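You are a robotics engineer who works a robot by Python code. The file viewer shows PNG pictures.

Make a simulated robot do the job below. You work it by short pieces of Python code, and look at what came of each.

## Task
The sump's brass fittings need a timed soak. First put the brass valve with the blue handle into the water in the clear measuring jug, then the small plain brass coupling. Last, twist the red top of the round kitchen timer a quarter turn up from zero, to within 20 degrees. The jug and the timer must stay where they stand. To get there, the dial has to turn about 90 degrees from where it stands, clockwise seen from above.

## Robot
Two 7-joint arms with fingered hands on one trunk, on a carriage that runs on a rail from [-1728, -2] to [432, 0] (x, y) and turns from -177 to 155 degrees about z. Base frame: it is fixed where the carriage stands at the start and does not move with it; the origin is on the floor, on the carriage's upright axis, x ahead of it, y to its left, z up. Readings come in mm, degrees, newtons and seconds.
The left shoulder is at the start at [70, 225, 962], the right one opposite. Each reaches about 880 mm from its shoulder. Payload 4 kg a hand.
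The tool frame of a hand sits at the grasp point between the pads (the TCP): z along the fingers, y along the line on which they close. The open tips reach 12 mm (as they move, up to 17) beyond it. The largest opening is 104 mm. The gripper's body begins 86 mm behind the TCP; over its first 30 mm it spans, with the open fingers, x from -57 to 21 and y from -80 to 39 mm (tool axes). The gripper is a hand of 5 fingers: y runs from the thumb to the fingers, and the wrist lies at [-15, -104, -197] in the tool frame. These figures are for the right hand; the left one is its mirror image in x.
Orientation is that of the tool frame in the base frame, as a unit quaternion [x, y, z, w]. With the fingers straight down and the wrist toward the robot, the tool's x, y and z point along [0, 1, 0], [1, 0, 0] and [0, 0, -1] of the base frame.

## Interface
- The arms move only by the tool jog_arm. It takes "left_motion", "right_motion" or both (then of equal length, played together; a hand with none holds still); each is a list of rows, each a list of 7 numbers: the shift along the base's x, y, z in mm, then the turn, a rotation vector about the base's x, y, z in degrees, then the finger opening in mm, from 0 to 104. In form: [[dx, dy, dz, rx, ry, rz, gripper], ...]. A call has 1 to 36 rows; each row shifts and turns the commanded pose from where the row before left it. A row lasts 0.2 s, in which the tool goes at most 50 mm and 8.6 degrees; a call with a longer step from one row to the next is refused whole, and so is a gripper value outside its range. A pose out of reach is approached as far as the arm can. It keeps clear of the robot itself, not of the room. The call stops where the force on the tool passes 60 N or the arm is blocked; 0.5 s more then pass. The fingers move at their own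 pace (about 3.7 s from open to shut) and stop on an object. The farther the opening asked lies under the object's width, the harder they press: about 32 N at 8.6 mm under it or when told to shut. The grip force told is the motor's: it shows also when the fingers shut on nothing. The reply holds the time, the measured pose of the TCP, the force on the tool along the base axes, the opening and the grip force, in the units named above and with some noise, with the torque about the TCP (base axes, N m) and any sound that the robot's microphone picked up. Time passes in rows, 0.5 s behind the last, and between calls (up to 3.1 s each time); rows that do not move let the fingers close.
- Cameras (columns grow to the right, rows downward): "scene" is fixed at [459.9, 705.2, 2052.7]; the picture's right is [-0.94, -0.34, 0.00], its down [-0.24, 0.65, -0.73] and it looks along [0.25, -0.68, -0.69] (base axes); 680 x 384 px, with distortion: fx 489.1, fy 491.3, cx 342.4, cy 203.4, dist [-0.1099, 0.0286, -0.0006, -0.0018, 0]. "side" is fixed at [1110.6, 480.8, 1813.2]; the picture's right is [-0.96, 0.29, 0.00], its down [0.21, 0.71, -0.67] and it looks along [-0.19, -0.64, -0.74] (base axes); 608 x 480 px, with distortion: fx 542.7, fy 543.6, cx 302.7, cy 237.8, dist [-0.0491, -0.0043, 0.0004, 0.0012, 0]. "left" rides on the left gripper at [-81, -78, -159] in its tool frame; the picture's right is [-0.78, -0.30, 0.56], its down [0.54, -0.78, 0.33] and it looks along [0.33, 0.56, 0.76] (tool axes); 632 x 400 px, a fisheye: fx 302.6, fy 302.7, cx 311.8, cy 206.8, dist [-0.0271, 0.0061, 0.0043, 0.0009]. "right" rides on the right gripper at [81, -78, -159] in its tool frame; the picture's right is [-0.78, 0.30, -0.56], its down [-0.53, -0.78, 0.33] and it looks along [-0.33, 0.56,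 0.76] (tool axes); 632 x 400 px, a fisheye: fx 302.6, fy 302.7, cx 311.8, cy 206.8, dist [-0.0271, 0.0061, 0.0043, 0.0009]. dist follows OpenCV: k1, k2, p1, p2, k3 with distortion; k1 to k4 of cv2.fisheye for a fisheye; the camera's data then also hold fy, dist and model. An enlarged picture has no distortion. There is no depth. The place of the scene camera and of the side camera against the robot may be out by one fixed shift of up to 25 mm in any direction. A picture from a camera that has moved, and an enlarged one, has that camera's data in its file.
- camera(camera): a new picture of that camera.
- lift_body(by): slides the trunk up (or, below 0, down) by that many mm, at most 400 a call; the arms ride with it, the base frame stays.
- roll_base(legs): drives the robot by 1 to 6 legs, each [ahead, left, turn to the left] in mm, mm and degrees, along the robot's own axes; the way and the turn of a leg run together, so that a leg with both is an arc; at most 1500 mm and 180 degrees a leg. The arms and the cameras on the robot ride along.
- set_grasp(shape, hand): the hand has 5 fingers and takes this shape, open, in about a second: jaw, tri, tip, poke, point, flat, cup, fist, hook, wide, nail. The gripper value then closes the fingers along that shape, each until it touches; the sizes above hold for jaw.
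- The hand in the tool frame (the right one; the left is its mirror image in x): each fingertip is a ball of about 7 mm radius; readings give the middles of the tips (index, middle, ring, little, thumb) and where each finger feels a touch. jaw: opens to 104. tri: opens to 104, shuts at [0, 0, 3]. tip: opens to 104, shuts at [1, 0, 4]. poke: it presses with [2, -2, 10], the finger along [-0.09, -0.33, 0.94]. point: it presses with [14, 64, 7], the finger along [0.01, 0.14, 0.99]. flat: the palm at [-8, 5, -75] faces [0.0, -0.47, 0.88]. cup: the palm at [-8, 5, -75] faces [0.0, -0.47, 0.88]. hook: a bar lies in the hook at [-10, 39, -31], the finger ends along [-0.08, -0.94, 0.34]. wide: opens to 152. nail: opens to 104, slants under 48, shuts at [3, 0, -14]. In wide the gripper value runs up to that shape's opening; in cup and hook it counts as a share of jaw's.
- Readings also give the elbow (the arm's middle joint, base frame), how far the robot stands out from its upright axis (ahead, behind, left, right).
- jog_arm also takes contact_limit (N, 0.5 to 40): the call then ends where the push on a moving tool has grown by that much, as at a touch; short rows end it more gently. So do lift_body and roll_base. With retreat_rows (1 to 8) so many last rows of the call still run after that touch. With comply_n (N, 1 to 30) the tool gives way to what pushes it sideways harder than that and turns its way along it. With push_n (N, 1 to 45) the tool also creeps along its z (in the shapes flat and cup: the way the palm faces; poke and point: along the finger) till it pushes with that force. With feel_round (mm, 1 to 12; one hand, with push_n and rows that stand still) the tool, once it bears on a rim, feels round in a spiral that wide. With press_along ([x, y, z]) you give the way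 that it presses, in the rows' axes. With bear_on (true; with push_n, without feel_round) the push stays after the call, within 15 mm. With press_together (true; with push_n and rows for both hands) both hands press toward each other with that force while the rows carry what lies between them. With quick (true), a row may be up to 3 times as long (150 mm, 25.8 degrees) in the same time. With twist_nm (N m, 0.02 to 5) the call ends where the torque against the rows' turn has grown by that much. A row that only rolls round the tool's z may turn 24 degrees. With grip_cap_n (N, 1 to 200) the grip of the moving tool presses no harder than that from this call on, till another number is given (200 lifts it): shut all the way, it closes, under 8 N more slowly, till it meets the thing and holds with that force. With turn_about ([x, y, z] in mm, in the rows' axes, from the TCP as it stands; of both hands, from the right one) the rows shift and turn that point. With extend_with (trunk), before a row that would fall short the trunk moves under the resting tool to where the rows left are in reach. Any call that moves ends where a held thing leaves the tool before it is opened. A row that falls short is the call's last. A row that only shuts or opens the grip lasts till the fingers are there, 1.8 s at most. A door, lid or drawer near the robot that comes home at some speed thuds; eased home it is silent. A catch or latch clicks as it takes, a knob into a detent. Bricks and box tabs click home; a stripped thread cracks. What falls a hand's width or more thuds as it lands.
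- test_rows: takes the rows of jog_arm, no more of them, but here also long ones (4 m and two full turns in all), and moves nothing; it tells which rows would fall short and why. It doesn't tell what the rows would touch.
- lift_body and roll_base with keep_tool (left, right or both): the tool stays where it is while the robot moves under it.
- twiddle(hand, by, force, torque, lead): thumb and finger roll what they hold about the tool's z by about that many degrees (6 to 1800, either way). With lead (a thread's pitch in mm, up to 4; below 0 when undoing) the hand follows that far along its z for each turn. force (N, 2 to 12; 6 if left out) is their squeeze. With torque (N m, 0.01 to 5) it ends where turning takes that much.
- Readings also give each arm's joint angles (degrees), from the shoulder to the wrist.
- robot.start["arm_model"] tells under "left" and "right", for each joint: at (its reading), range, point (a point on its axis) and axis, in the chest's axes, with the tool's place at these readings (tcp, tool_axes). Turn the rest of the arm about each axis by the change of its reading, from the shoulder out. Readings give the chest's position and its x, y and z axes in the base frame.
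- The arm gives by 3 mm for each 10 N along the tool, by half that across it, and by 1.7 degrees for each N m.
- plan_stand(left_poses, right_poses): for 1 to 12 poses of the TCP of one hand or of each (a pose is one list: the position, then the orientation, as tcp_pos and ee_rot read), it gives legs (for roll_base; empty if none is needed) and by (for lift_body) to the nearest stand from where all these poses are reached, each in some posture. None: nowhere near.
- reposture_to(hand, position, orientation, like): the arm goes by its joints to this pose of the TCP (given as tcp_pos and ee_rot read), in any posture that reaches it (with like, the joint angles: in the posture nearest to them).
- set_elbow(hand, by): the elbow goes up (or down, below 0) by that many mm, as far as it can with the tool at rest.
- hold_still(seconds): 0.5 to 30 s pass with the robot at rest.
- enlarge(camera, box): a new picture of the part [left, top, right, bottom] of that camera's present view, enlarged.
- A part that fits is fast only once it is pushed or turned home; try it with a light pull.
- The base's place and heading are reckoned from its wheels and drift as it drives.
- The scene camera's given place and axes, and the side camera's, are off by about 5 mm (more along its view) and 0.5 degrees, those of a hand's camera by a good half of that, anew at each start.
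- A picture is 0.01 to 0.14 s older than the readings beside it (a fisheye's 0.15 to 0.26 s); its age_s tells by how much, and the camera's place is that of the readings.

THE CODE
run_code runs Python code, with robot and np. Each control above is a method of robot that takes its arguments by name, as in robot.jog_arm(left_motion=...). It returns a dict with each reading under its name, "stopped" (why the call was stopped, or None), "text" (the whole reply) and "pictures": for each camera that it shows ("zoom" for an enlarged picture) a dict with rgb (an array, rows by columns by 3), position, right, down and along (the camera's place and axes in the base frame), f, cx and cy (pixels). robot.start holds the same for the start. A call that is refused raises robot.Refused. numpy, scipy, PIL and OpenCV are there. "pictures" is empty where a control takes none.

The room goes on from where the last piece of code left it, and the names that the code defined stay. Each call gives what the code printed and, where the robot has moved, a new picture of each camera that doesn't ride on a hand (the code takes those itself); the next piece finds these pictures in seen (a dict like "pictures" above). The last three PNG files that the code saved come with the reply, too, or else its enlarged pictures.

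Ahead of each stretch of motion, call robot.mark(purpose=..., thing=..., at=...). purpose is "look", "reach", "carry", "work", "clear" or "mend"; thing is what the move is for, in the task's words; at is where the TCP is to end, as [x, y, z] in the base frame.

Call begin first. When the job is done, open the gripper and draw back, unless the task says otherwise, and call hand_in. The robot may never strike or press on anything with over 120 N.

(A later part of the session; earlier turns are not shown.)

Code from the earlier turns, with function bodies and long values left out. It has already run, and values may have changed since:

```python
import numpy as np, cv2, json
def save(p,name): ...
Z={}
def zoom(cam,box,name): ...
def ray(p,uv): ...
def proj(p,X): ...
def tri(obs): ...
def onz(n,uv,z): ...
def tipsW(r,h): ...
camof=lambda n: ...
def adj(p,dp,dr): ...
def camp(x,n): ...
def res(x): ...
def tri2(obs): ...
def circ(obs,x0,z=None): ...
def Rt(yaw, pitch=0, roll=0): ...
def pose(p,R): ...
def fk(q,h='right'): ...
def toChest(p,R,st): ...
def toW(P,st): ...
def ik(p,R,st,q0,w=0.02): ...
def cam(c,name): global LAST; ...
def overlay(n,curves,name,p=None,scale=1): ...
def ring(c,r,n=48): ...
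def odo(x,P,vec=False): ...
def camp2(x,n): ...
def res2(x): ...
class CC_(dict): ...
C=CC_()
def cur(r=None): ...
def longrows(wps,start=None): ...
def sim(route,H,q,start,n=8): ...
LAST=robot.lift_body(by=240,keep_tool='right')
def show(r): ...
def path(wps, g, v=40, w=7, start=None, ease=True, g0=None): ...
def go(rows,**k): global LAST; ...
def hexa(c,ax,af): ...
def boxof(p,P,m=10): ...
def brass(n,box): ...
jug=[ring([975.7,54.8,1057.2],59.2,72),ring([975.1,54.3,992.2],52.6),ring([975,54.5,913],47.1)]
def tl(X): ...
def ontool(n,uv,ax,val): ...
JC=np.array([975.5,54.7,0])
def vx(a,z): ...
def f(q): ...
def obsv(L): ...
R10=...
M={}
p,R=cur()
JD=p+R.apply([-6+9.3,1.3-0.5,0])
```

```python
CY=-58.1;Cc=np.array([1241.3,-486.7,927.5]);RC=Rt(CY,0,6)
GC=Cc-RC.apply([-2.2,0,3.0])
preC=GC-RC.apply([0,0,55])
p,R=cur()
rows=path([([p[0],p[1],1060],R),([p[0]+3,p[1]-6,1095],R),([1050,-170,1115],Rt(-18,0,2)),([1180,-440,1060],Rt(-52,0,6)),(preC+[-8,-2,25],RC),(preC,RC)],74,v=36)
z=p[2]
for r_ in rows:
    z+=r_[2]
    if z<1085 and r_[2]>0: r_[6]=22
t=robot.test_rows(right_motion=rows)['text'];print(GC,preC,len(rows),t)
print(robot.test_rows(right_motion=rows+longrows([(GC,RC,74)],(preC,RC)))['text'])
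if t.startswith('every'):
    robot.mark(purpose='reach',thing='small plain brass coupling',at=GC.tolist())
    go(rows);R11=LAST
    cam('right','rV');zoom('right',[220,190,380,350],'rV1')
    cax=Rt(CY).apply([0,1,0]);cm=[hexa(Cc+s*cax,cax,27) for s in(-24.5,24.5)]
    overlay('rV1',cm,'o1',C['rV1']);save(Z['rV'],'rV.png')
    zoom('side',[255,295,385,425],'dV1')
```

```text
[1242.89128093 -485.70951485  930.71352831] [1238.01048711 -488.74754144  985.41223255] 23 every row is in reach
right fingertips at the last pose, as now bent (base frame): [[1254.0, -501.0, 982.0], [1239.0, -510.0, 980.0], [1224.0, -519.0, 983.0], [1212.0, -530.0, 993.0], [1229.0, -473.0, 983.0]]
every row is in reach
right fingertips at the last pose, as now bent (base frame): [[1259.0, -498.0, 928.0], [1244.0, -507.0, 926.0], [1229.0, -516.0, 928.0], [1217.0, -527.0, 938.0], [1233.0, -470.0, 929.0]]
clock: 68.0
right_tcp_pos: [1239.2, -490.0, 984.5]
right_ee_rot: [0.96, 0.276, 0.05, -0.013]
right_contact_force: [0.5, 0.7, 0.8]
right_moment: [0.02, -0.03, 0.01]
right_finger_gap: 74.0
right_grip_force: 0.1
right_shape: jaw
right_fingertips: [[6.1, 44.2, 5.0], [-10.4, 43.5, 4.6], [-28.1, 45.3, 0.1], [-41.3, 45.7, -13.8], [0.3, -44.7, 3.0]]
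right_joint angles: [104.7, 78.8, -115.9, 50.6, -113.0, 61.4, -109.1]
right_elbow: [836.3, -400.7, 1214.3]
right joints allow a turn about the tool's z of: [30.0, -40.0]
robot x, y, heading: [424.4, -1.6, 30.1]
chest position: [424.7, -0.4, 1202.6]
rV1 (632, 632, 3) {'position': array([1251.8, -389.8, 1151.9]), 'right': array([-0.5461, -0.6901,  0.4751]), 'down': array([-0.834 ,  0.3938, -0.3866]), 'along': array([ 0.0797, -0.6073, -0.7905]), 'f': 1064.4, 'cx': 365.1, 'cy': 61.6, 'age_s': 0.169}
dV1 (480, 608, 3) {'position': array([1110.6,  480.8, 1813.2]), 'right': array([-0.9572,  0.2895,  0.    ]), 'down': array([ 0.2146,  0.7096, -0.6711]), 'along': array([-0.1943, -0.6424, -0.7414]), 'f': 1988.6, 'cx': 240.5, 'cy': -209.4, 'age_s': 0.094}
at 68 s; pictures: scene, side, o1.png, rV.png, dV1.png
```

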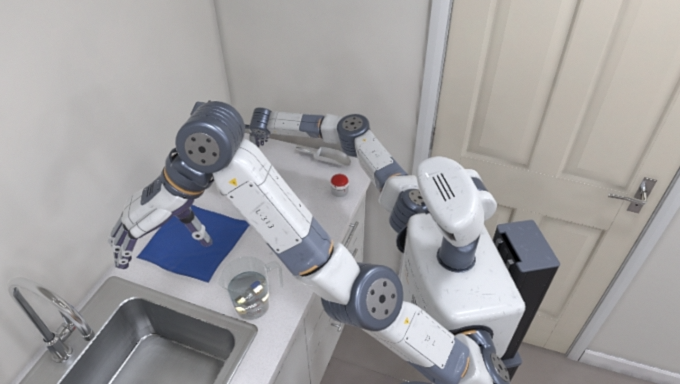

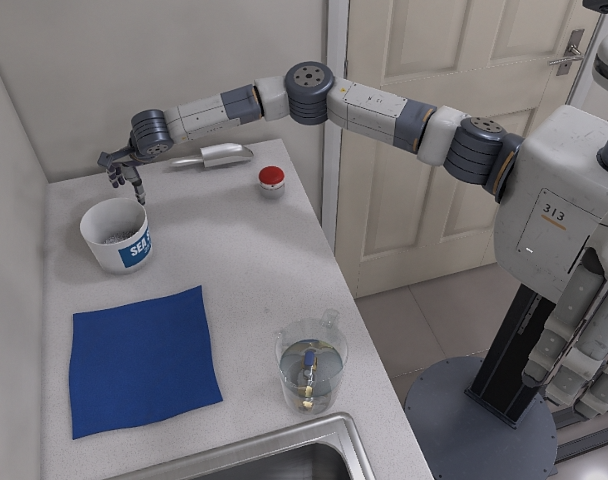

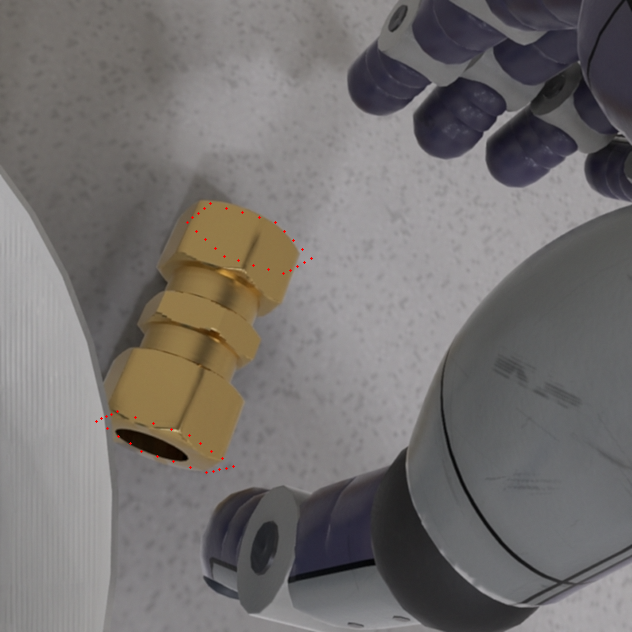

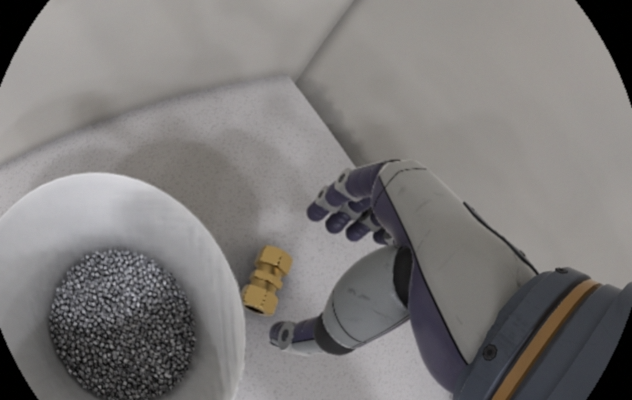

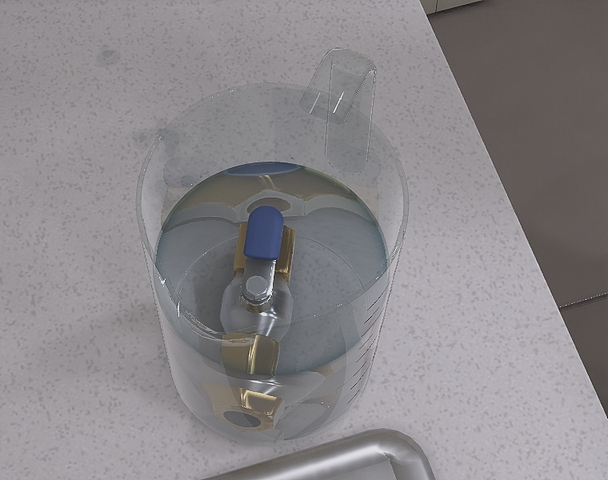

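```python
h,e=tri2([('rV1',(151,445)),('rB2',(236,442)),('s6',(346,256)),('rA2',(206.5,269.5))]);print(h,e)
t1,e=tri2([('rV1',(162,422)),('rB2',(270,368)),('rA2',(247,277))]);print(t1,e)
t2,e=tri2([('rV1',(265,215)),('rB2',(460,202)),('rA2',(356,323))]);print(t2,e)
a=onz(C['rV1'],(162,422),939.5);b=onz(C['rV1'],(265,215),939.5);print(a,b,onz(C['rV1'],(151,445),925.5))
Cc=np.array([*((a+b)/2)[:2],926.]);print(Cc)
GC=Cc-RC.apply([-2.2,0,3.5])
if np.linalg.norm(Cc[:2]-[1241.3,-486.7])<4:
    go(path([(GC,RC)],70,v=12),contact_limit=5)
    if LAST['stopped'] is None:
        p,R=cur();print('err',GC-p)
        go([[0,0,0,0,0,0,38]]*3,grip_cap_n=12);R12=LAST
    cam('right','rW');zoom('right',[220,170,400,350],'rW1')
```

```text
[1228.5 -465.3  925.9] [1.5, 1.2, 0.8, 0.7]
[1231.5 -467.5  937. ] [2.9, 1.5, 1.8]
[1256.4 -509.3  939.2] [0.9, 1.0, 1.0]
[1233.1 -463.9  939.5] [1256.7 -508.3  939.5] [1229.4 -464.2  925.5]
[1244.9 -486.1  926. ]
clock: 70.7
right_tcp_pos: [1245.1, -484.6, 930.5]
right_ee_rot: [0.96, 0.276, 0.05, -0.014]
right_contact_force: [-0.2, 0.5, -0.4]
right_moment: [-0.04, -0.01, 0.01]
right_finger_gap: 70.7
right_grip_force: 0.0
right_shape: jaw
right_fingertips: [[5.9, 41.9, 4.1], [-11.6, 42.1, 4.1], [-27.8, 42.7, -0.1], [-42.6, 44.3, -13.3], [0.3, -42.9, 2.9]]
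right_joint angles: [95.0, 75.3, -117.1, 46.4, -108.0, 53.6, -105.7]
right_elbow: [851.6, -387.0, 1200.7]
right joints allow a turn about the tool's z of: [30.0, -40.0]
robot x, y, heading: [424.4, -1.6, 30.1]
chest position: [424.7, 0.0, 1202.6]
err [ 1.34691008 -0.53713328 -0.78921075]
clock: 72.0
right_tcp_pos: [1244.8, -484.9, 930.8]
right_ee_rot: [0.96, 0.276, 0.05, -0.013]
right_contact_force: [1.8, -0.1, 0.1]
right_mean force: [0.0, 0.05, 0.1]
right_moment: [-0.02, -0.01, -0.01]
right_finger_gap: 44.2
right_grip_force: 11.9
right_shape: jaw
right_fingertips: [[5.7, 29.5, 4.5], [-10.3, 29.7, 3.5], [-27.9, 23.0, 0.2], [-41.8, 25.5, -11.7], [-0.6, -32.0, 2.9]]
right_touch: [[5.5, 24.1, 4.4], [-11.6, 25.4, 4.1], -, -, [0.0, -26.7, 3.2]]
right_joint angles: [95.0, 75.4, -117.1, 46.4, -108.1, 53.6, -105.7]
right_elbow: [851.6, -387.0, 1200.7]
right joints allow a turn about the tool's z of: [30.0, -40.0]
robot x, y, heading: [424.4, -1.6, 30.1]
chest position: [424.5, 0.0, 1202.6]
rW1 (632, 632, 3) {'position': array([1256.8, -385.3, 1097.7]), 'right': array([-0.5464, -0.6898,  0.4751]), 'down': array([-0.8337,  0.3938, -0.3871]), 'along': array([ 0.08  , -0.6076, -0.7902]), 'f': 940.6, 'cx': 322.5, 'cy': 123.6, 'age_s': 0.179}
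at 72 s; pictures: scene, side, rW.png, rW1.png
```

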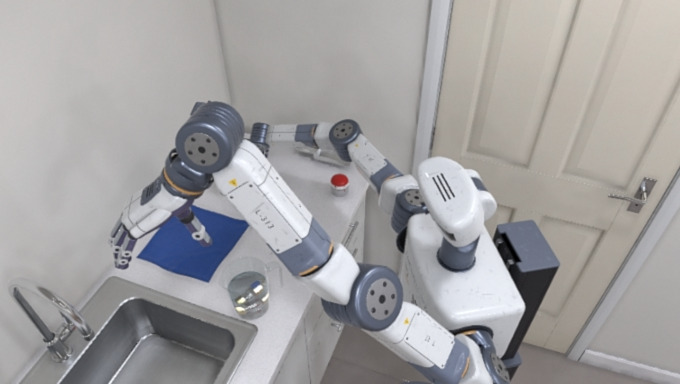

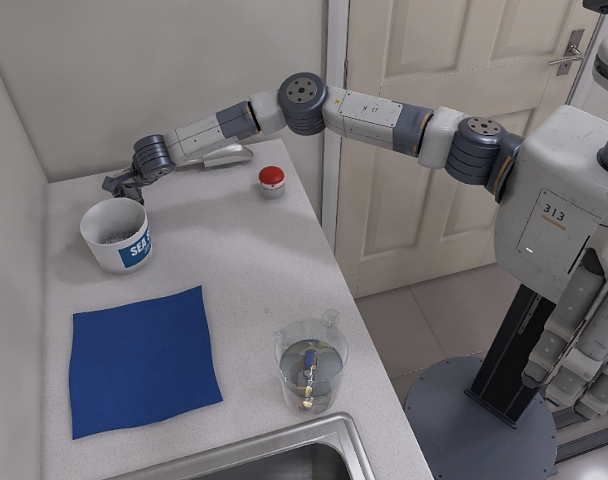

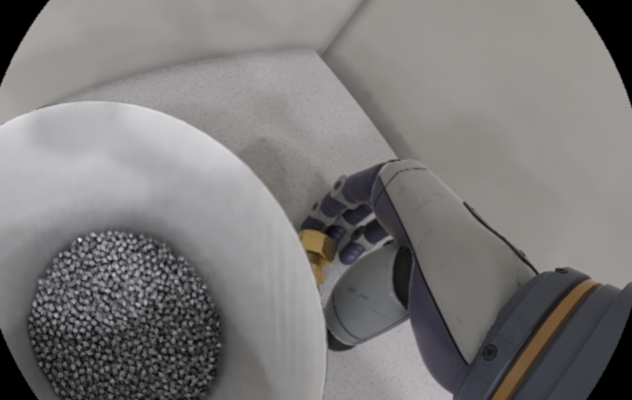

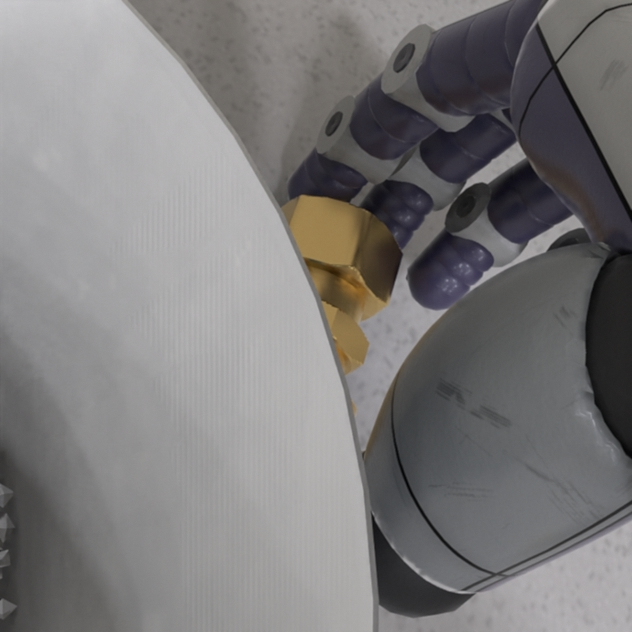

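```python
JY=48
JP=JC-Rt(JY).apply([-12,1,0]);JP[2]=1085
robot.mark(purpose='carry',thing='small plain brass coupling',at=[JP[0],JP[1],1035])
p,R=cur()
u=np.array([-0.14,-0.06,0.99])
go([[*(u*d),0,0,0,38] for d in(4,10,16,18)])
cam('right','rX')
if LAST['stopped'] is None and LAST['right_grip_force']>8:
    rows=path([([1215,-485,1030],RC),([1150,-425,1075],Rt(-48,0,5)),([1040,-170,1112],Rt(0,0,2)),([975,15,1105],Rt(40)),(JP,Rt(JY))],38,v=34)
    t=robot.test_rows(right_motion=rows)['text'];print(len(rows),t)
    if t.startswith('every'):
        go(rows);R13=LAST
        cam('right','rY');zoom('right',[180,165,400,385],'rY1');overlay('rY1',jug,'o1',C['rY1'])
        zoom('side',[270,285,360,370],'dY1');zoom('scene',[205,230,295,290],'sY1')
```

```text
clock: 73.2
right_tcp_pos: [1237.6, -488.2, 976.4]
right_ee_rot: [0.96, 0.276, 0.05, -0.013]
right_contact_force: [0.2, -0.7, -0.8]
right_moment: [0.03, 0.0, 0.02]
right_finger_gap: 43.8
right_grip_force: 12.1
right_shape: jaw
right_fingertips: [[5.7, 29.5, 4.5], [-10.3, 29.7, 3.5], [-27.9, 23.0, 0.2], [-41.8, 25.5, -11.7], [0.0, -32.7, 3.5]]
right_touch: [[6.6, 25.5, 4.4], [-10.8, 25.3, 4.6], -, -, [-0.2, -26.7, 2.8]]
right_joint angles: [102.4, 79.1, -114.3, 51.2, -113.5, 60.9, -108.0]
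right_elbow: [832.0, -404.3, 1212.0]
right joints allow a turn about the tool's z of: [30.0, -40.0]
robot x, y, heading: [424.4, -1.6, 30.1]
chest position: [424.4, 0.0, 1202.6]
23 every row is in reach
right fingertips at the last pose, as now bent (base frame): [[982.0, 88.0, 1083.0], [996.0, 78.0, 1083.0], [1003.0, 62.0, 1087.0], [1015.0, 53.0, 1099.0], [945.0, 38.0, 1084.0]]
clock: 78.2
right_tcp_pos: [966.4, 63.6, 1086.0]
right_ee_rot: [0.36, 0.933, -0.001, -0.003]
right_contact_force: [-0.7, 0.1, -1.0]
right_moment: [0.0, 0.01, -0.04]
right_finger_gap: 44.1
right_grip_force: 11.8
right_shape: jaw
right_fingertips: [[5.7, 29.5, 4.5], [-10.3, 29.7, 3.5], [-27.9, 23.0, 0.2], [-41.8, 25.5, -11.7], [-0.2, -31.6, 3.7]]
right_touch: [[6.1, 24.9, 4.4], [-11.0, 25.4, 3.8], -, -, [-0.1, -27.3, 3.1]]
right_joint angles: [115.9, 64.4, -104.1, 123.3, -100.7, 64.3, -134.5]
right_elbow: [876.8, -340.6, 1272.9]
right joints allow a turn about the tool's z of: [330.0, -20.0]
robot x, y, heading: [424.4, -1.6, 30.1]
chest position: [424.9, 0.2, 1202.2]
rY1 (632, 632, 3) {'position': array([ 854.7,   60.2, 1247.8]), 'right': array([ 0.777 , -0.3013,  0.5527]), 'down': array([-0.1277, -0.9352, -0.3303]), 'along': array([ 0.6164,  0.1861, -0.7651]), 'f': 708.7, 'cx': 385.8, 'cy': 108.1, 'age_s': 0.169}
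dY1 (480, 608, 3) {'position': array([1110.6,  480.8, 1813.2]), 'right': array([-0.9572,  0.2895,  0.    ]), 'down': array([ 0.2146,  0.7096, -0.6711]), 'along': array([-0.1943, -0.6424, -0.7414]), 'f': 3053.9, 'cx': 234.7, 'cy': -265.2, 'age_s': 0.06}
sY1 (385, 680, 3) {'position': array([ 459.9,  705.2, 2052.7]), 'right': array([-0.939 , -0.3439,  0.    ]), 'down': array([-0.2366,  0.646 , -0.7258]), 'along': array([ 0.2496, -0.6815, -0.688 ]), 'f': 3100.4, 'cx': 930.2, 'cy': -168.2, 'age_s': 0.096}
at 78 s; pictures: scene, side, o1.png, dY1.png, sY1.png
```

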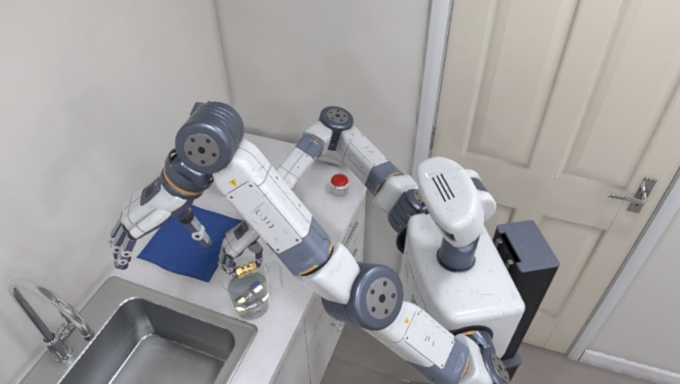

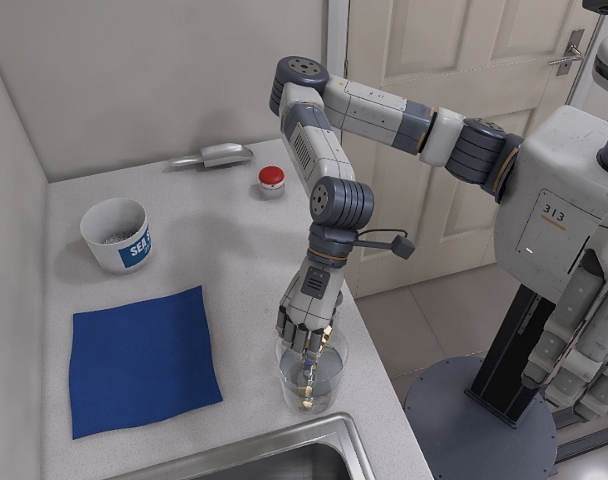

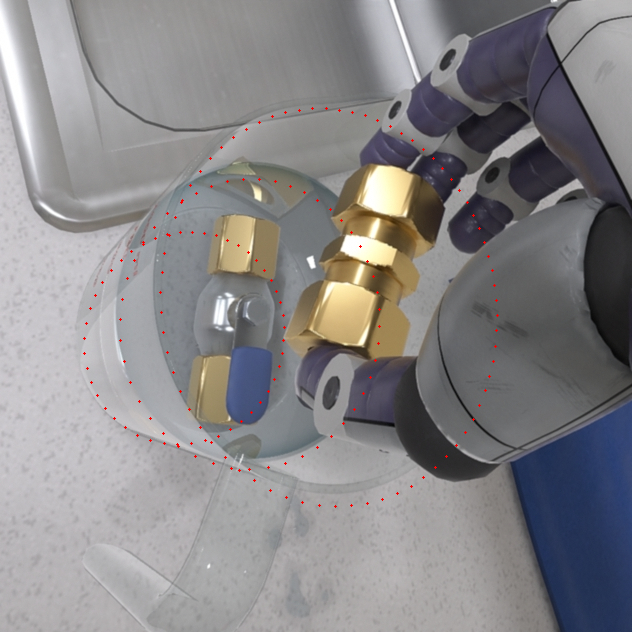

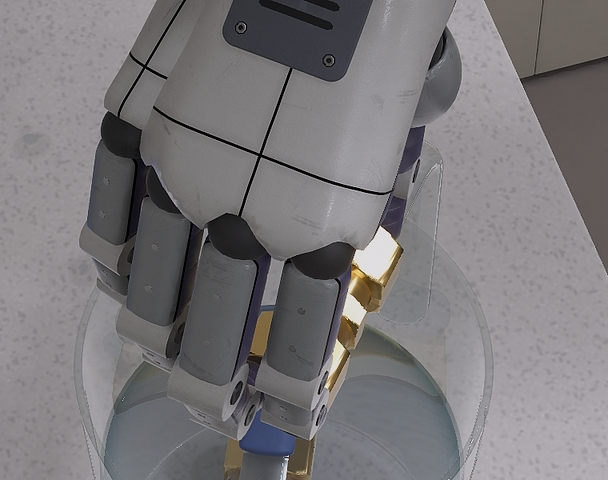

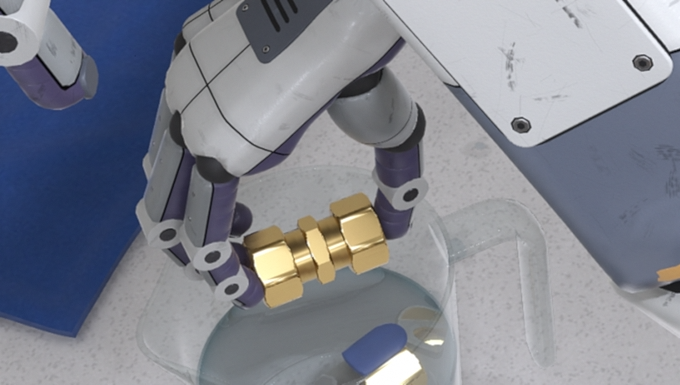

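```python
p4,R4r=cur(R13)
o=circ([('rY1',[(335,493),(280,482),(400,475),(230,449),(185,390),(160,325),(154,270),(165,205)])],[975,55,1057,59],z=1057.2);print(o,tl([*o[0][:2],1057]))
for k,ob in {'iPIP':[('sY1',(212,256)),('dY1',(323,383)),('rY1',(448,60))],'iDIP':[('sY1',(231,289)),('dY1',(322,419)),('rY1',(394,112))],'tIP':[('sY1',(409,195)),('rY1',(332,392))],'mPIP':[('sY1',(168,234)),('dY1',(237,393))]}.items():
    X,e=tri2(ob);print(k,tl(X),e, tl(tri2(ob[:2])[0]))
print(tl([975.6,54.8,1057.2]))
jc=0.6*o[0][:2]+0.4*JC[:2]
JD=np.array([*jc,0])-Rt(JY).apply([-10,2.5,0]);JD[2]=1046;print(JD)
if np.linalg.norm(jc-JC[:2])<4:
    go(path([([JD[0],JD[1],1074],R4r),(JD,R4r)],38,v=7),contact_limit=3)
    cam('right','rZ');zoom('right',[150,140,410,400],'rZ1')
    zoom('side',[255,295,385,425],'dZ1');zoom('scene',[205,235,305,325],'sZ1')
```

```text
(array([ 977. ,   60. , 1056.6,   60.9]), array([ 0.4,  0.4, -0.5, -0. , -0.5, -0.2,  0.1,  0.2])) [-10.4   4.6  28.9]
iPIP [ 16.5  37.7 -39.5] [0.2, 0.2, 0.2] [ 16.3  37.4 -38.9]
iDIP [ 14.2  33.6 -13.9] [0.2, 0.4, 0.3] [ 14.5  33.6 -14. ]
tIP [  8.6 -42.8 -22.1] [0.4, 0.4] [  8.6 -42.8 -22.1]
mPIP [ -2.7  48.9 -38. ] [0.0, 0.0] [ -2.7  48.9 -38. ]
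[-12.9  -0.2  28.7]
[ 967.29572523   62.713444   1046.        ]
clock: 80.3
right_tcp_pos: [967.8, 63.7, 1046.5]
right_ee_rot: [0.361, 0.933, 0.0, -0.003]
right_contact_force: [-0.4, -0.1, -1.4]
right_moment: [-0.01, -0.02, 0.0]
right_finger_gap: 45.0
right_grip_force: 12.8
right_shape: jaw
right_fingertips: [[5.7, 29.5, 4.5], [-10.3, 29.7, 3.5], [-27.9, 23.0, 0.2], [-41.8, 25.5, -11.7], [0.6, -32.6, 2.8]]
right_touch: [[5.5, 24.7, 3.7], [-10.3, 24.4, 3.5], -, -, [0.3, -26.7, 2.8]]
right_joint angles: [111.1, 65.3, -106.1, 124.7, -107.2, 60.6, -132.1]
right_elbow: [876.9, -344.1, 1251.8]
right joints allow a turn about the tool's z of: [330.0, -20.0]
robot x, y, heading: [424.4, -1.6, 30.1]
chest position: [424.7, 0.0, 1202.2]
rZ1 (632, 632, 3) {'position': array([ 855.4,   58.6, 1207.1]), 'right': array([ 0.7776, -0.3041,  0.5503]), 'down': array([-0.1295, -0.934 , -0.333 ]), 'along': array([ 0.6152,  0.1877, -0.7657]), 'f': 562.0, 'cx': 406.4, 'cy': 143.8, 'age_s': 0.168}
dZ1 (480, 608, 3) {'position': array([1110.6,  480.8, 1813.2]), 'right': array([-0.9572,  0.2895,  0.    ]), 'down': array([ 0.2146,  0.7096, -0.6711]), 'along': array([-0.1943, -0.6424, -0.7414]), 'f': 1988.6, 'cx': 240.5, 'cy': -209.4, 'age_s': 0.06}
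sZ1 (385, 680, 3) {'position': array([ 459.9,  705.2, 2052.7]), 'right': array([-0.939 , -0.3439,  0.    ]), 'down': array([-0.2366,  0.646 , -0.7258]), 'along': array([ 0.2496, -0.6815, -0.688 ]), 'f': 2059.8, 'cx': 712.1, 'cy': -132.7, 'age_s': 0.095}
at 80 s; pictures: scene, side, rZ1.png, dZ1.png, sZ1.png
```

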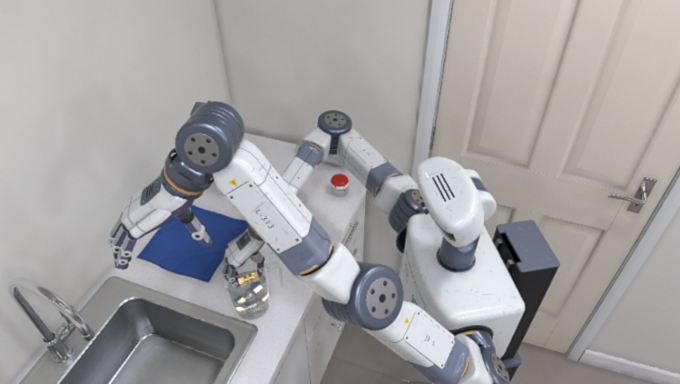

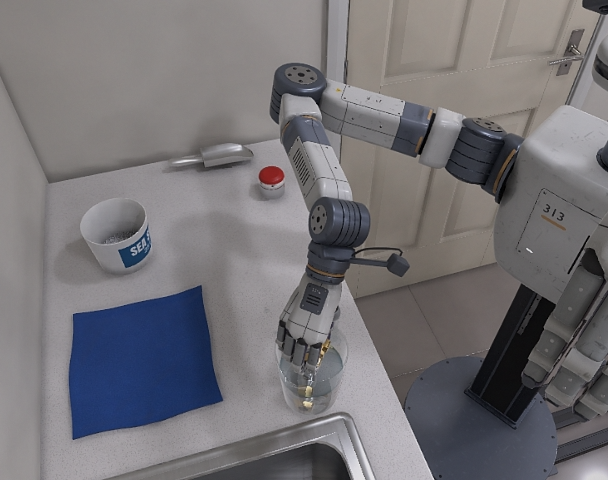

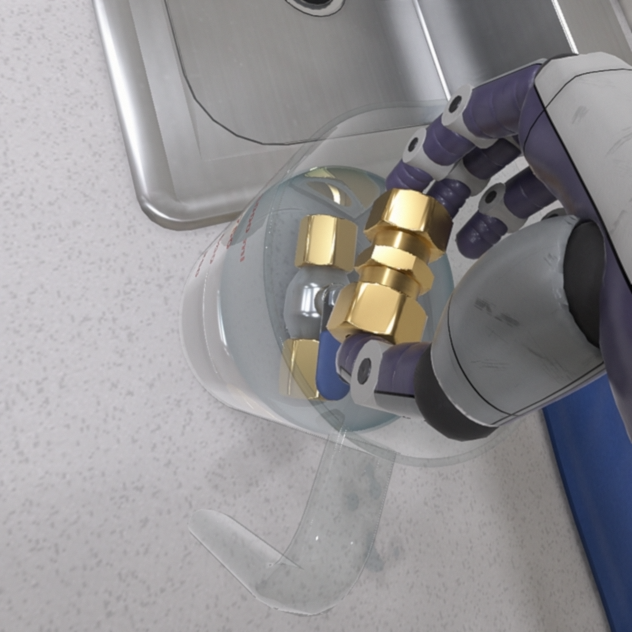

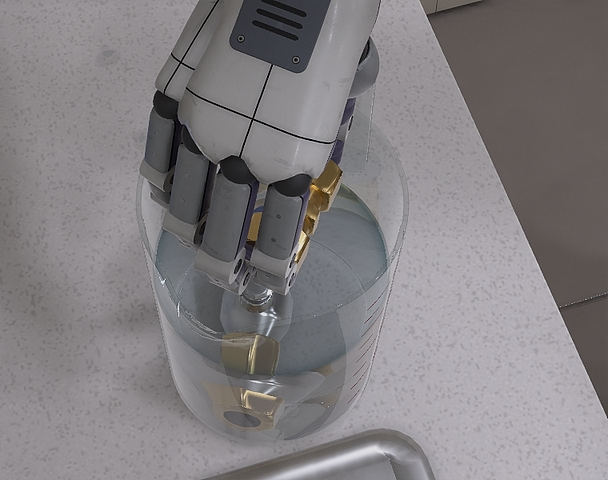

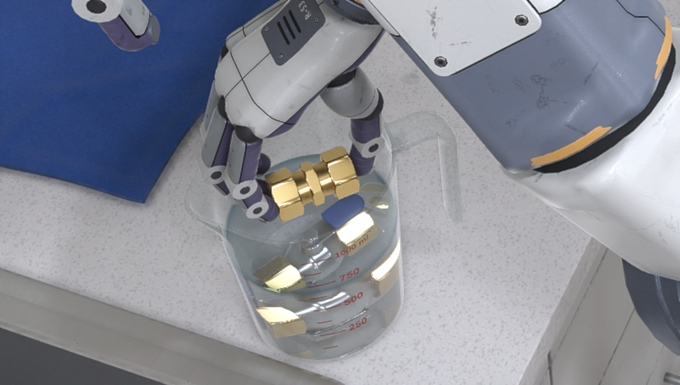

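```python
robot.mark(purpose='clear',thing='small plain brass coupling',at=[967,63,1090])
go([[0,0,0,0,0,0,54],[0,0,0,0,0,0,54]])
cam('right','ra');zoom('right',[150,140,410,400],'ra1')
zoom('side',[255,295,385,425],'da1');zoom('scene',[205,235,305,325],'sa1')
print('seam',circ([('s3',[(593,284),(560,276),(630,272),(545,262)]),('d1',[(453,280),(420,273),(485,271),(404,258)]),('rB3',[(175,350),(185,270),(210,205),(185,430),(215,497)])],[905,-470,940,30]))
print('red edge',circ([('s3',[(593,261),(560,253),(630,250)]),('d1',[(453,259),(420,252),(485,249)]),('rB3',[(240,360),(252,250),(300,168),(252,470),(300,555)])],[905,-470,950,30]))
print('bot',circ([('s3',[(593,322),(560,313),(630,309)]),('d1',[(455,319),(420,308),(490,308)]),('rB3',[(61,330),(75,225),(80,430)])],[905,-470,911,30]))
```

```text
clock: 81.5
right_tcp_pos: [967.8, 63.7, 1046.5]
right_ee_rot: [0.361, 0.933, 0.0, -0.003]
right_contact_force: [0.3, 0.1, -0.8]
right_mean force: [0.0, 0.03, -0.32]
right_moment: [-0.01, -0.02, 0.02]
right_finger_gap: 53.4
right_grip_force: 0.0
right_shape: jaw
right_fingertips: [[6.2, 34.2, 3.8], [-11.1, 33.9, 3.8], [-27.9, 34.0, -0.1], [-41.1, 35.9, -12.2], [-0.1, -34.5, 3.0]]
right_joint angles: [111.1, 65.3, -106.1, 124.7, -107.3, 60.6, -132.1]
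right_elbow: [876.9, -344.1, 1251.8]
right joints allow a turn about the tool's z of: [330.0, -20.0]
robot x, y, heading: [424.4, -1.6, 30.1]
chest position: [424.6, 0.0, 1202.2]
ra1 (632, 632, 3) {'position': array([ 855.3,   58.6, 1207.1]), 'right': array([ 0.7772, -0.3046,  0.5507]), 'down': array([-0.1298, -0.9339, -0.3333]), 'along': array([ 0.6157,  0.1876, -0.7654]), 'f': 562.0, 'cx': 406.4, 'cy': 143.8, 'age_s': 0.18}
da1 (480, 608, 3) {'position': array([1110.6,  480.8, 1813.2]), 'right': array([-0.9572,  0.2895,  0.    ]), 'down': array([ 0.2146,  0.7096, -0.6711]), 'along': array([-0.1943, -0.6424, -0.7414]), 'f': 1988.6, 'cx': 240.5, 'cy': -209.4, 'age_s': 0.072}
sa1 (385, 680, 3) {'position': array([ 459.9,  705.2, 2052.7]), 'right': array([-0.939 , -0.3439,  0.    ]), 'down': array([-0.2366,  0.646 , -0.7258]), 'along': array([ 0.2496, -0.6815, -0.688 ]), 'f': 2059.8, 'cx': 712.1, 'cy': -132.7, 'age_s': 0.041}
seam (array([ 909.2, -470.7,  949.2,   30.8]), array([ 0.4, -0.3,  0.1, -0.5, -0.1,  0.1, -0.8,  0.3,  0.4, -0. , -0.3,
        0.6,  0.1]))
red edge (array([ 910.5, -469.8,  970.3,   33.8]), array([-0.1, -2.3,  0.4,  1. , -0.9, -0.2,  0.8,  1.1, -0.7,  1.3, -0.3]))
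bot (array([ 909.3, -470.4,  918.2,   30.4]), array([ 0.5, -0.7,  0. ,  0.2, -0.9, -0.6,  0.2,  0.9,  0.4]))
at 82 s; pictures: scene, side, ra1.png, da1.png, sa1.png
```

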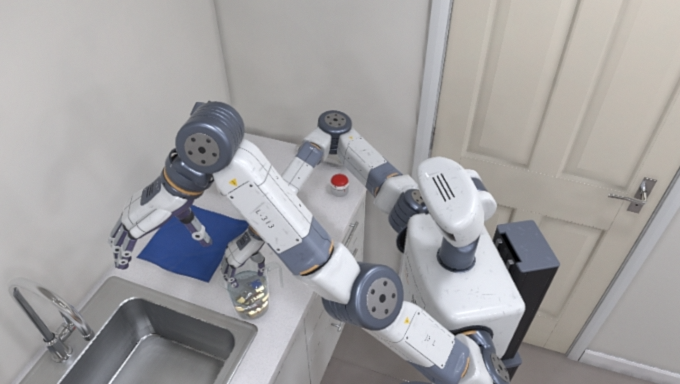

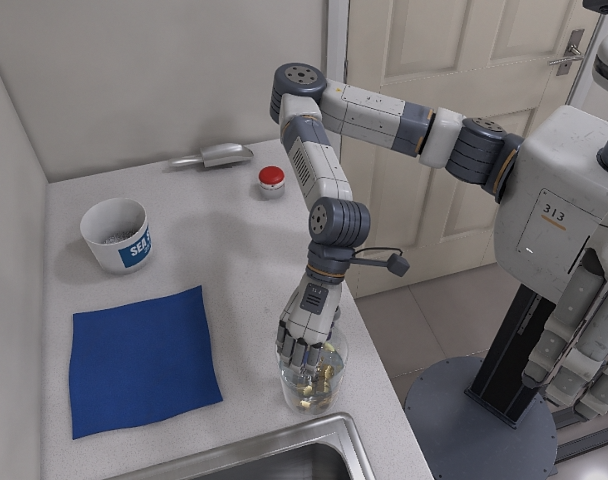

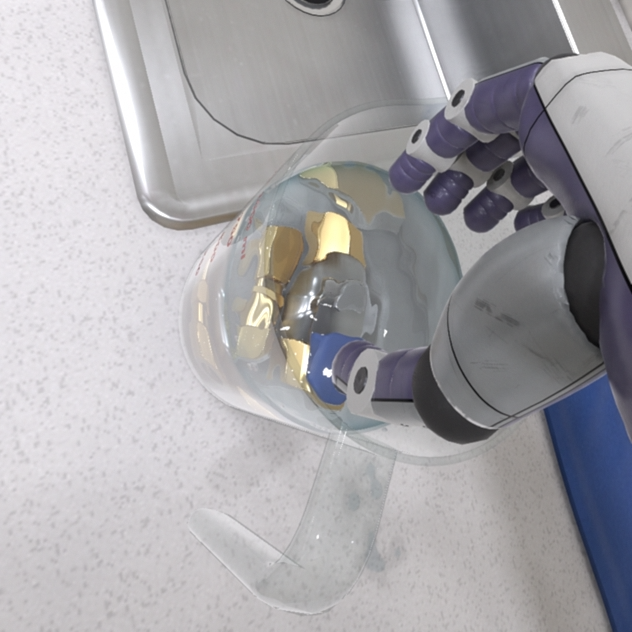

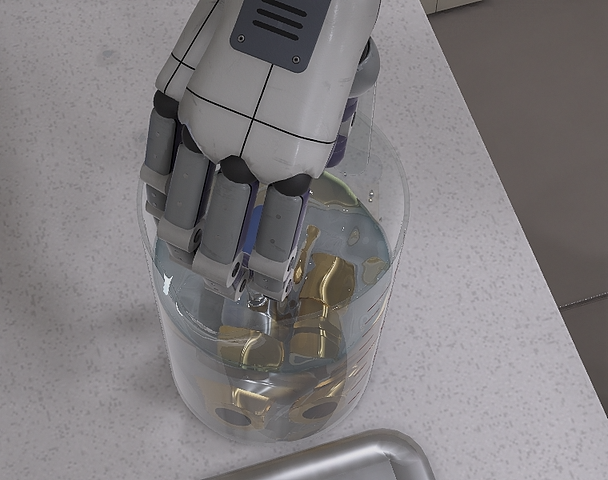

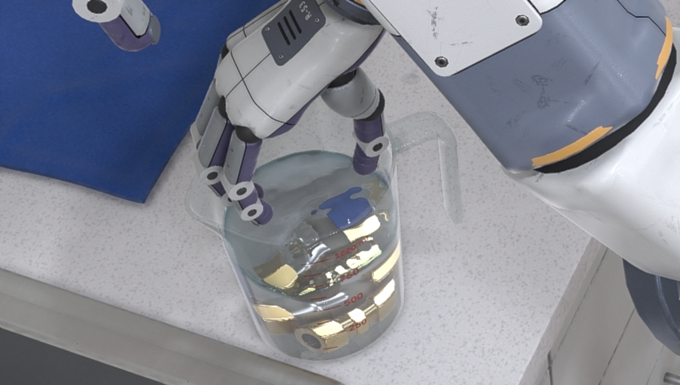

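```python
TC=np.array([909,-473,0.])
def tpose(yaw,z):
    return TC-Rt(yaw).apply([-4,0,0])+[0,0,z]
def troute(y0):
    p,R=cur()
    rows=path([([p[0],p[1],1072],R),([p[0],p[1]-12,1098],R),([960,-170,1105],Rt((y0+48)/2)),(tpose(y0,1050)+[8,35,0],Rt(y0)),(tpose(y0,1012),Rt(y0))],82,v=36)
    z=p[2]
    for r_ in rows:
        z+=r_[2]
        if z<1080 and r_[2]>0: r_[6]=54
    return rows
for y0 in(-5,-15,-25,-35):
    rows=troute(y0)
    ex=longrows([(tpose(y0,960),Rt(y0),80)]+[(tpose(y0-a,960),Rt(y0-a),80) for a in(30,60,90,100,110)]+[(tpose(y0-95,960),Rt(y0-95),80),(tpose(y0-95,1020),Rt(y0-95),80)],(tpose(y0,1012),Rt(y0)))
    print(y0,len(rows),robot.test_rows(right_motion=rows+ex)['text'].split('\n')[0])
```

```text
-5 19 every row is in reach
-15 19 every row is in reach
-25 19 every row is in reach
-35 19 every row is in reach
at 82 s; pictures: scene, side
```

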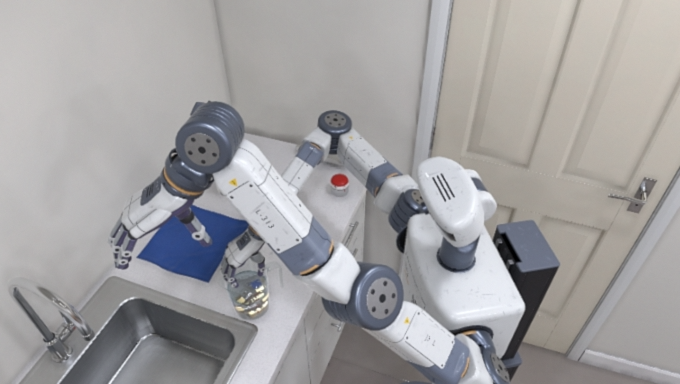

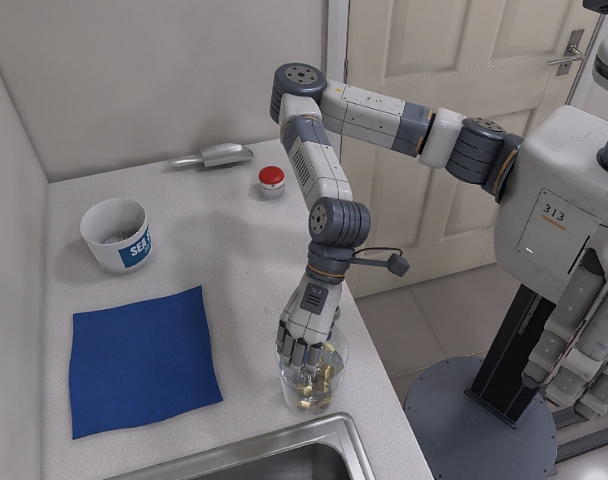

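```python
TY=-18
robot.mark(purpose='reach',thing='red top of the round kitchen timer',at=tpose(TY,961).tolist())
go(troute(TY));R14=LAST
cam('right','rb');zoom('right',[190,170,390,370],'rb1')
tm=[ring([909,-473,946],30.1),ring([909,-473,961],30.1),ring([909,-473,914],29)]
overlay('rb1',tm,'o1',C['rb1'])
zoom('side',[225,120,320,215],'db1');zoom('scene',[300,150,380,205],'sb1')
```

```text
clock: 85.9
right_tcp_pos: [911.6, -471.5, 1011.4]
right_ee_rot: [0.808, 0.589, -0.001, 0.001]
right_contact_force: [0.2, -0.2, 0.0]
right_moment: [-0.02, -0.01, 0.02]
right_finger_gap: 81.0
right_grip_force: 0.1
right_shape: jaw
right_fingertips: [[5.9, 47.5, 4.6], [-10.9, 49.0, 4.4], [-28.1, 48.4, -0.1], [-42.3, 49.4, -15.0], [0.2, -49.3, 3.0]]
right_joint angles: [124.4, 142.5, -92.7, 120.7, -119.0, 84.8, -160.4]
right_elbow: [525.9, -459.0, 1056.4]
right joints allow a turn about the tool's z of: [360.0, -10.0]
robot x, y, heading: [424.4, -1.6, 30.1]
chest position: [424.4, 0.0, 1202.6]
rb1 (632, 632, 3) {'position': array([ 862.2, -372.1, 1171.5]), 'right': array([ 0.0437, -0.8275,  0.5597]), 'down': array([-0.9034, -0.2721, -0.3315]), 'along': array([ 0.4266, -0.4911, -0.7595]), 'f': 808.8, 'cx': 391.1, 'cy': 106.2, 'age_s': 0.176}
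db1 (480, 608, 3) {'position': array([1110.6,  480.8, 1813.2]), 'right': array([-0.9572,  0.2895,  0.    ]), 'down': array([ 0.2146,  0.7096, -0.6711]), 'along': array([-0.1943, -0.6424, -0.7414]), 'f': 2733.3, 'cx': 456.8, 'cy': 594.5, 'age_s': 0.068}
sb1 (385, 680, 3) {'position': array([ 459.9,  705.2, 2052.7]), 'right': array([-0.939 , -0.3439,  0.    ]), 'down': array([-0.2366,  0.646 , -0.7258]), 'along': array([ 0.2496, -0.6815, -0.688 ]), 'f': 3427.3, 'cx': 356.4, 'cy': 373.4, 'age_s': 0.104}
at 86 s; pictures: scene, side, o1.png, db1.png, sb1.png
```

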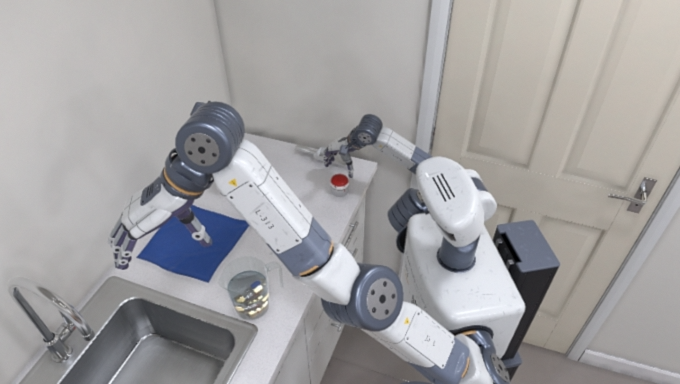

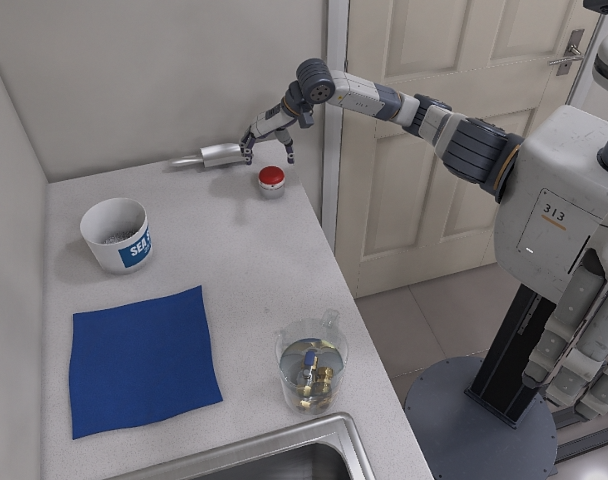

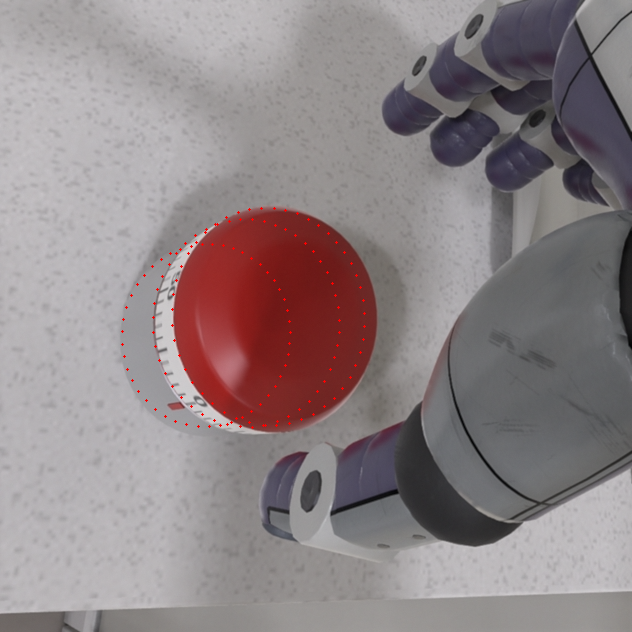

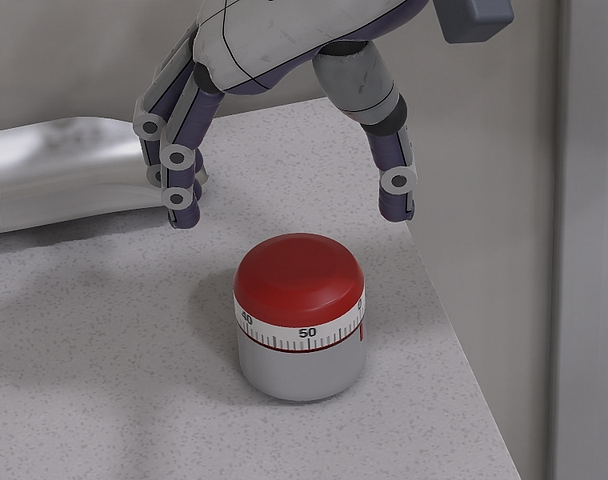

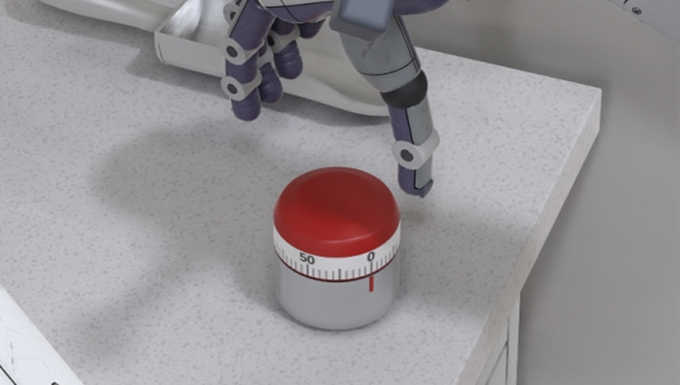

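```python
p4,R4r=cur(R14)
o=circ([('rb1',[(154,330),(160,288),(178,255),(160,370),(185,408),(215,427)]),('db1',[(300,353),(265,346),(335,345),(240,325)]),('sb1',[(335,283),(300,275),(372,275),(279,257)])],[909,-473,946,30]);print(o,tl(o[0][:3]))
o2=circ([('rb1',[(154,330),(160,288),(178,255),(160,370),(185,408),(215,427)])],[909,-473,946,30],z=946);print(o2)
for k,ob in {'iDIP':[('sb1',(232,88)),('db1',(178,199)),('rb1',(419,66))],'tIP':[('sb1',(408,155)),('db1',(399,181)),('rb1',(311,491))]}.items():
    X,e=tri2(ob);print(k,tl(X),e,tl(tri2(ob[:2])[0]))
TC=np.array([*o[0][:2],0]);zs=o[0][2]
if np.linalg.norm(TC[:2]-[909,-473])<4 and abs(zs-946)<4:
    GT=tpose(TY,(zs+946)/2+15.5);print(GT)
    go(path([(GT,Rt(TY))],78,v=13))
    p,R=cur();e=GT-p;print('err',e)
    go([[e[0]*.7,e[1]*.7,0,0,0,0,70]]+[[0,0,0,0,0,0,44]]*3,grip_cap_n=24);R15=LAST
    cam('right','rc');zoom('right',[190,150,410,370],'rc1')
    zoom('side',[225,120,320,215],'dc1');zoom('scene',[300,150,380,205],'sc1')
```

```text
(array([ 908.4, -474. ,  945.7,   30.9]), array([-0.5, -0.5, -0.5,  0.3,  0.4,  0.3, -0. , -0.4, -0.4, -0.3,  0.5,
        0.9, -0.8,  1. ])) [-3.2 -2.3 65.7]
(array([ 907.7, -474. ,  946. ,   30.8]), array([-0.3, -0.1,  0.1,  0.2,  0.1, -0.1]))
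iDIP [ 12.2  49.2 -13.8] [0.9, 0.6, 0.7] [ 14.6  48.3 -15.7]
tIP [  5.7 -51.2 -19.8] [0.7, 0.4, 1.0] [  6.4 -50.9 -20.1]
[ 909.63606798 -470.19577393  961.35      ]
clock: 87.6
right_tcp_pos: [909.2, -469.6, 961.8]
right_ee_rot: [0.811, 0.586, -0.002, 0.0]
right_contact_force: [-0.4, -0.4, 0.7]
right_moment: [-0.01, -0.04, 0.0]
right_finger_gap: 77.6
right_grip_force: 0.0
right_shape: jaw
right_fingertips: [[6.1, 44.3, 4.3], [-12.1, 45.9, 4.1], [-27.5, 46.3, 0.6], [-43.0, 47.6, -14.0], [-0.7, -47.1, 3.4]]
right_joint angles: [113.4, 145.2, -99.9, 121.0, -120.1, 69.2, -154.7]
right_elbow: [492.1, -464.2, 1092.7]
right joints allow a turn about the tool's z of: [360.0, -10.0]
robot x, y, heading: [424.4, -1.6, 30.1]
chest position: [424.6, 0.0, 1202.5]
err [ 0.43606798 -0.59577393 -0.45      ]
clock: 89.4
right_tcp_pos: [909.4, -469.7, 961.6]
right_ee_rot: [0.811, 0.586, -0.002, 0.002]
right_contact_force: [0.9, -0.5, -0.4]
right_mean force: [-0.3, 0.01, 0.04]
right_moment: [-0.01, -0.04, -0.03]
right_finger_gap: 50.6
right_grip_force: 23.9
right_shape: jaw
right_fingertips: [[6.9, 35.9, 3.8], [-11.2, 36.1, 3.8], [-27.6, 28.4, 0.1], [-41.4, 30.2, -12.1], [0.0, -33.6, 3.0]]
right_touch: [[5.3, 31.7, 2.9], [-10.7, 32.8, 3.8], -, -, [-0.2, -30.0, 2.8]]
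right_joint angles: [111.5, 145.0, -99.9, 121.0, -119.7, 67.7, -153.9]
right_elbow: [491.3, -469.5, 1101.0]
right joints allow a turn about the tool's z of: [360.0, -10.0]
robot x, y, heading: [424.4, -1.6, 30.1]
chest position: [424.7, -0.1, 1202.6]
rc1 (632, 632, 3) {'position': array([ 859.9, -368.6, 1120.3]), 'right': array([ 0.037 , -0.8269,  0.5611]), 'down': array([-0.905 , -0.2658, -0.3321]), 'along': array([ 0.4238, -0.4955, -0.7583]), 'f': 731.4, 'cx': 353.7, 'cy': 152.8, 'age_s': 0.181}
dc1 (480, 608, 3) {'position': array([1110.6,  480.8, 1813.2]), 'right': array([-0.9572,  0.2895,  0.    ]), 'down': array([ 0.2146,  0.7096, -0.6711]), 'along': array([-0.1943, -0.6424, -0.7414]), 'f': 2733.3, 'cx': 456.8, 'cy': 594.5, 'age_s': 0.072}
sc1 (385, 680, 3) {'position': array([ 459.9,  705.2, 2052.7]), 'right': array([-0.939 , -0.3439,  0.    ]), 'down': array([-0.2366,  0.646 , -0.7258]), 'along': array([ 0.2496, -0.6815, -0.688 ]), 'f': 3427.3, 'cx': 356.4, 'cy': 373.4, 'age_s': 0.041}
at 89 s; pictures: scene, side, rc1.png, dc1.png, sc1.png
```

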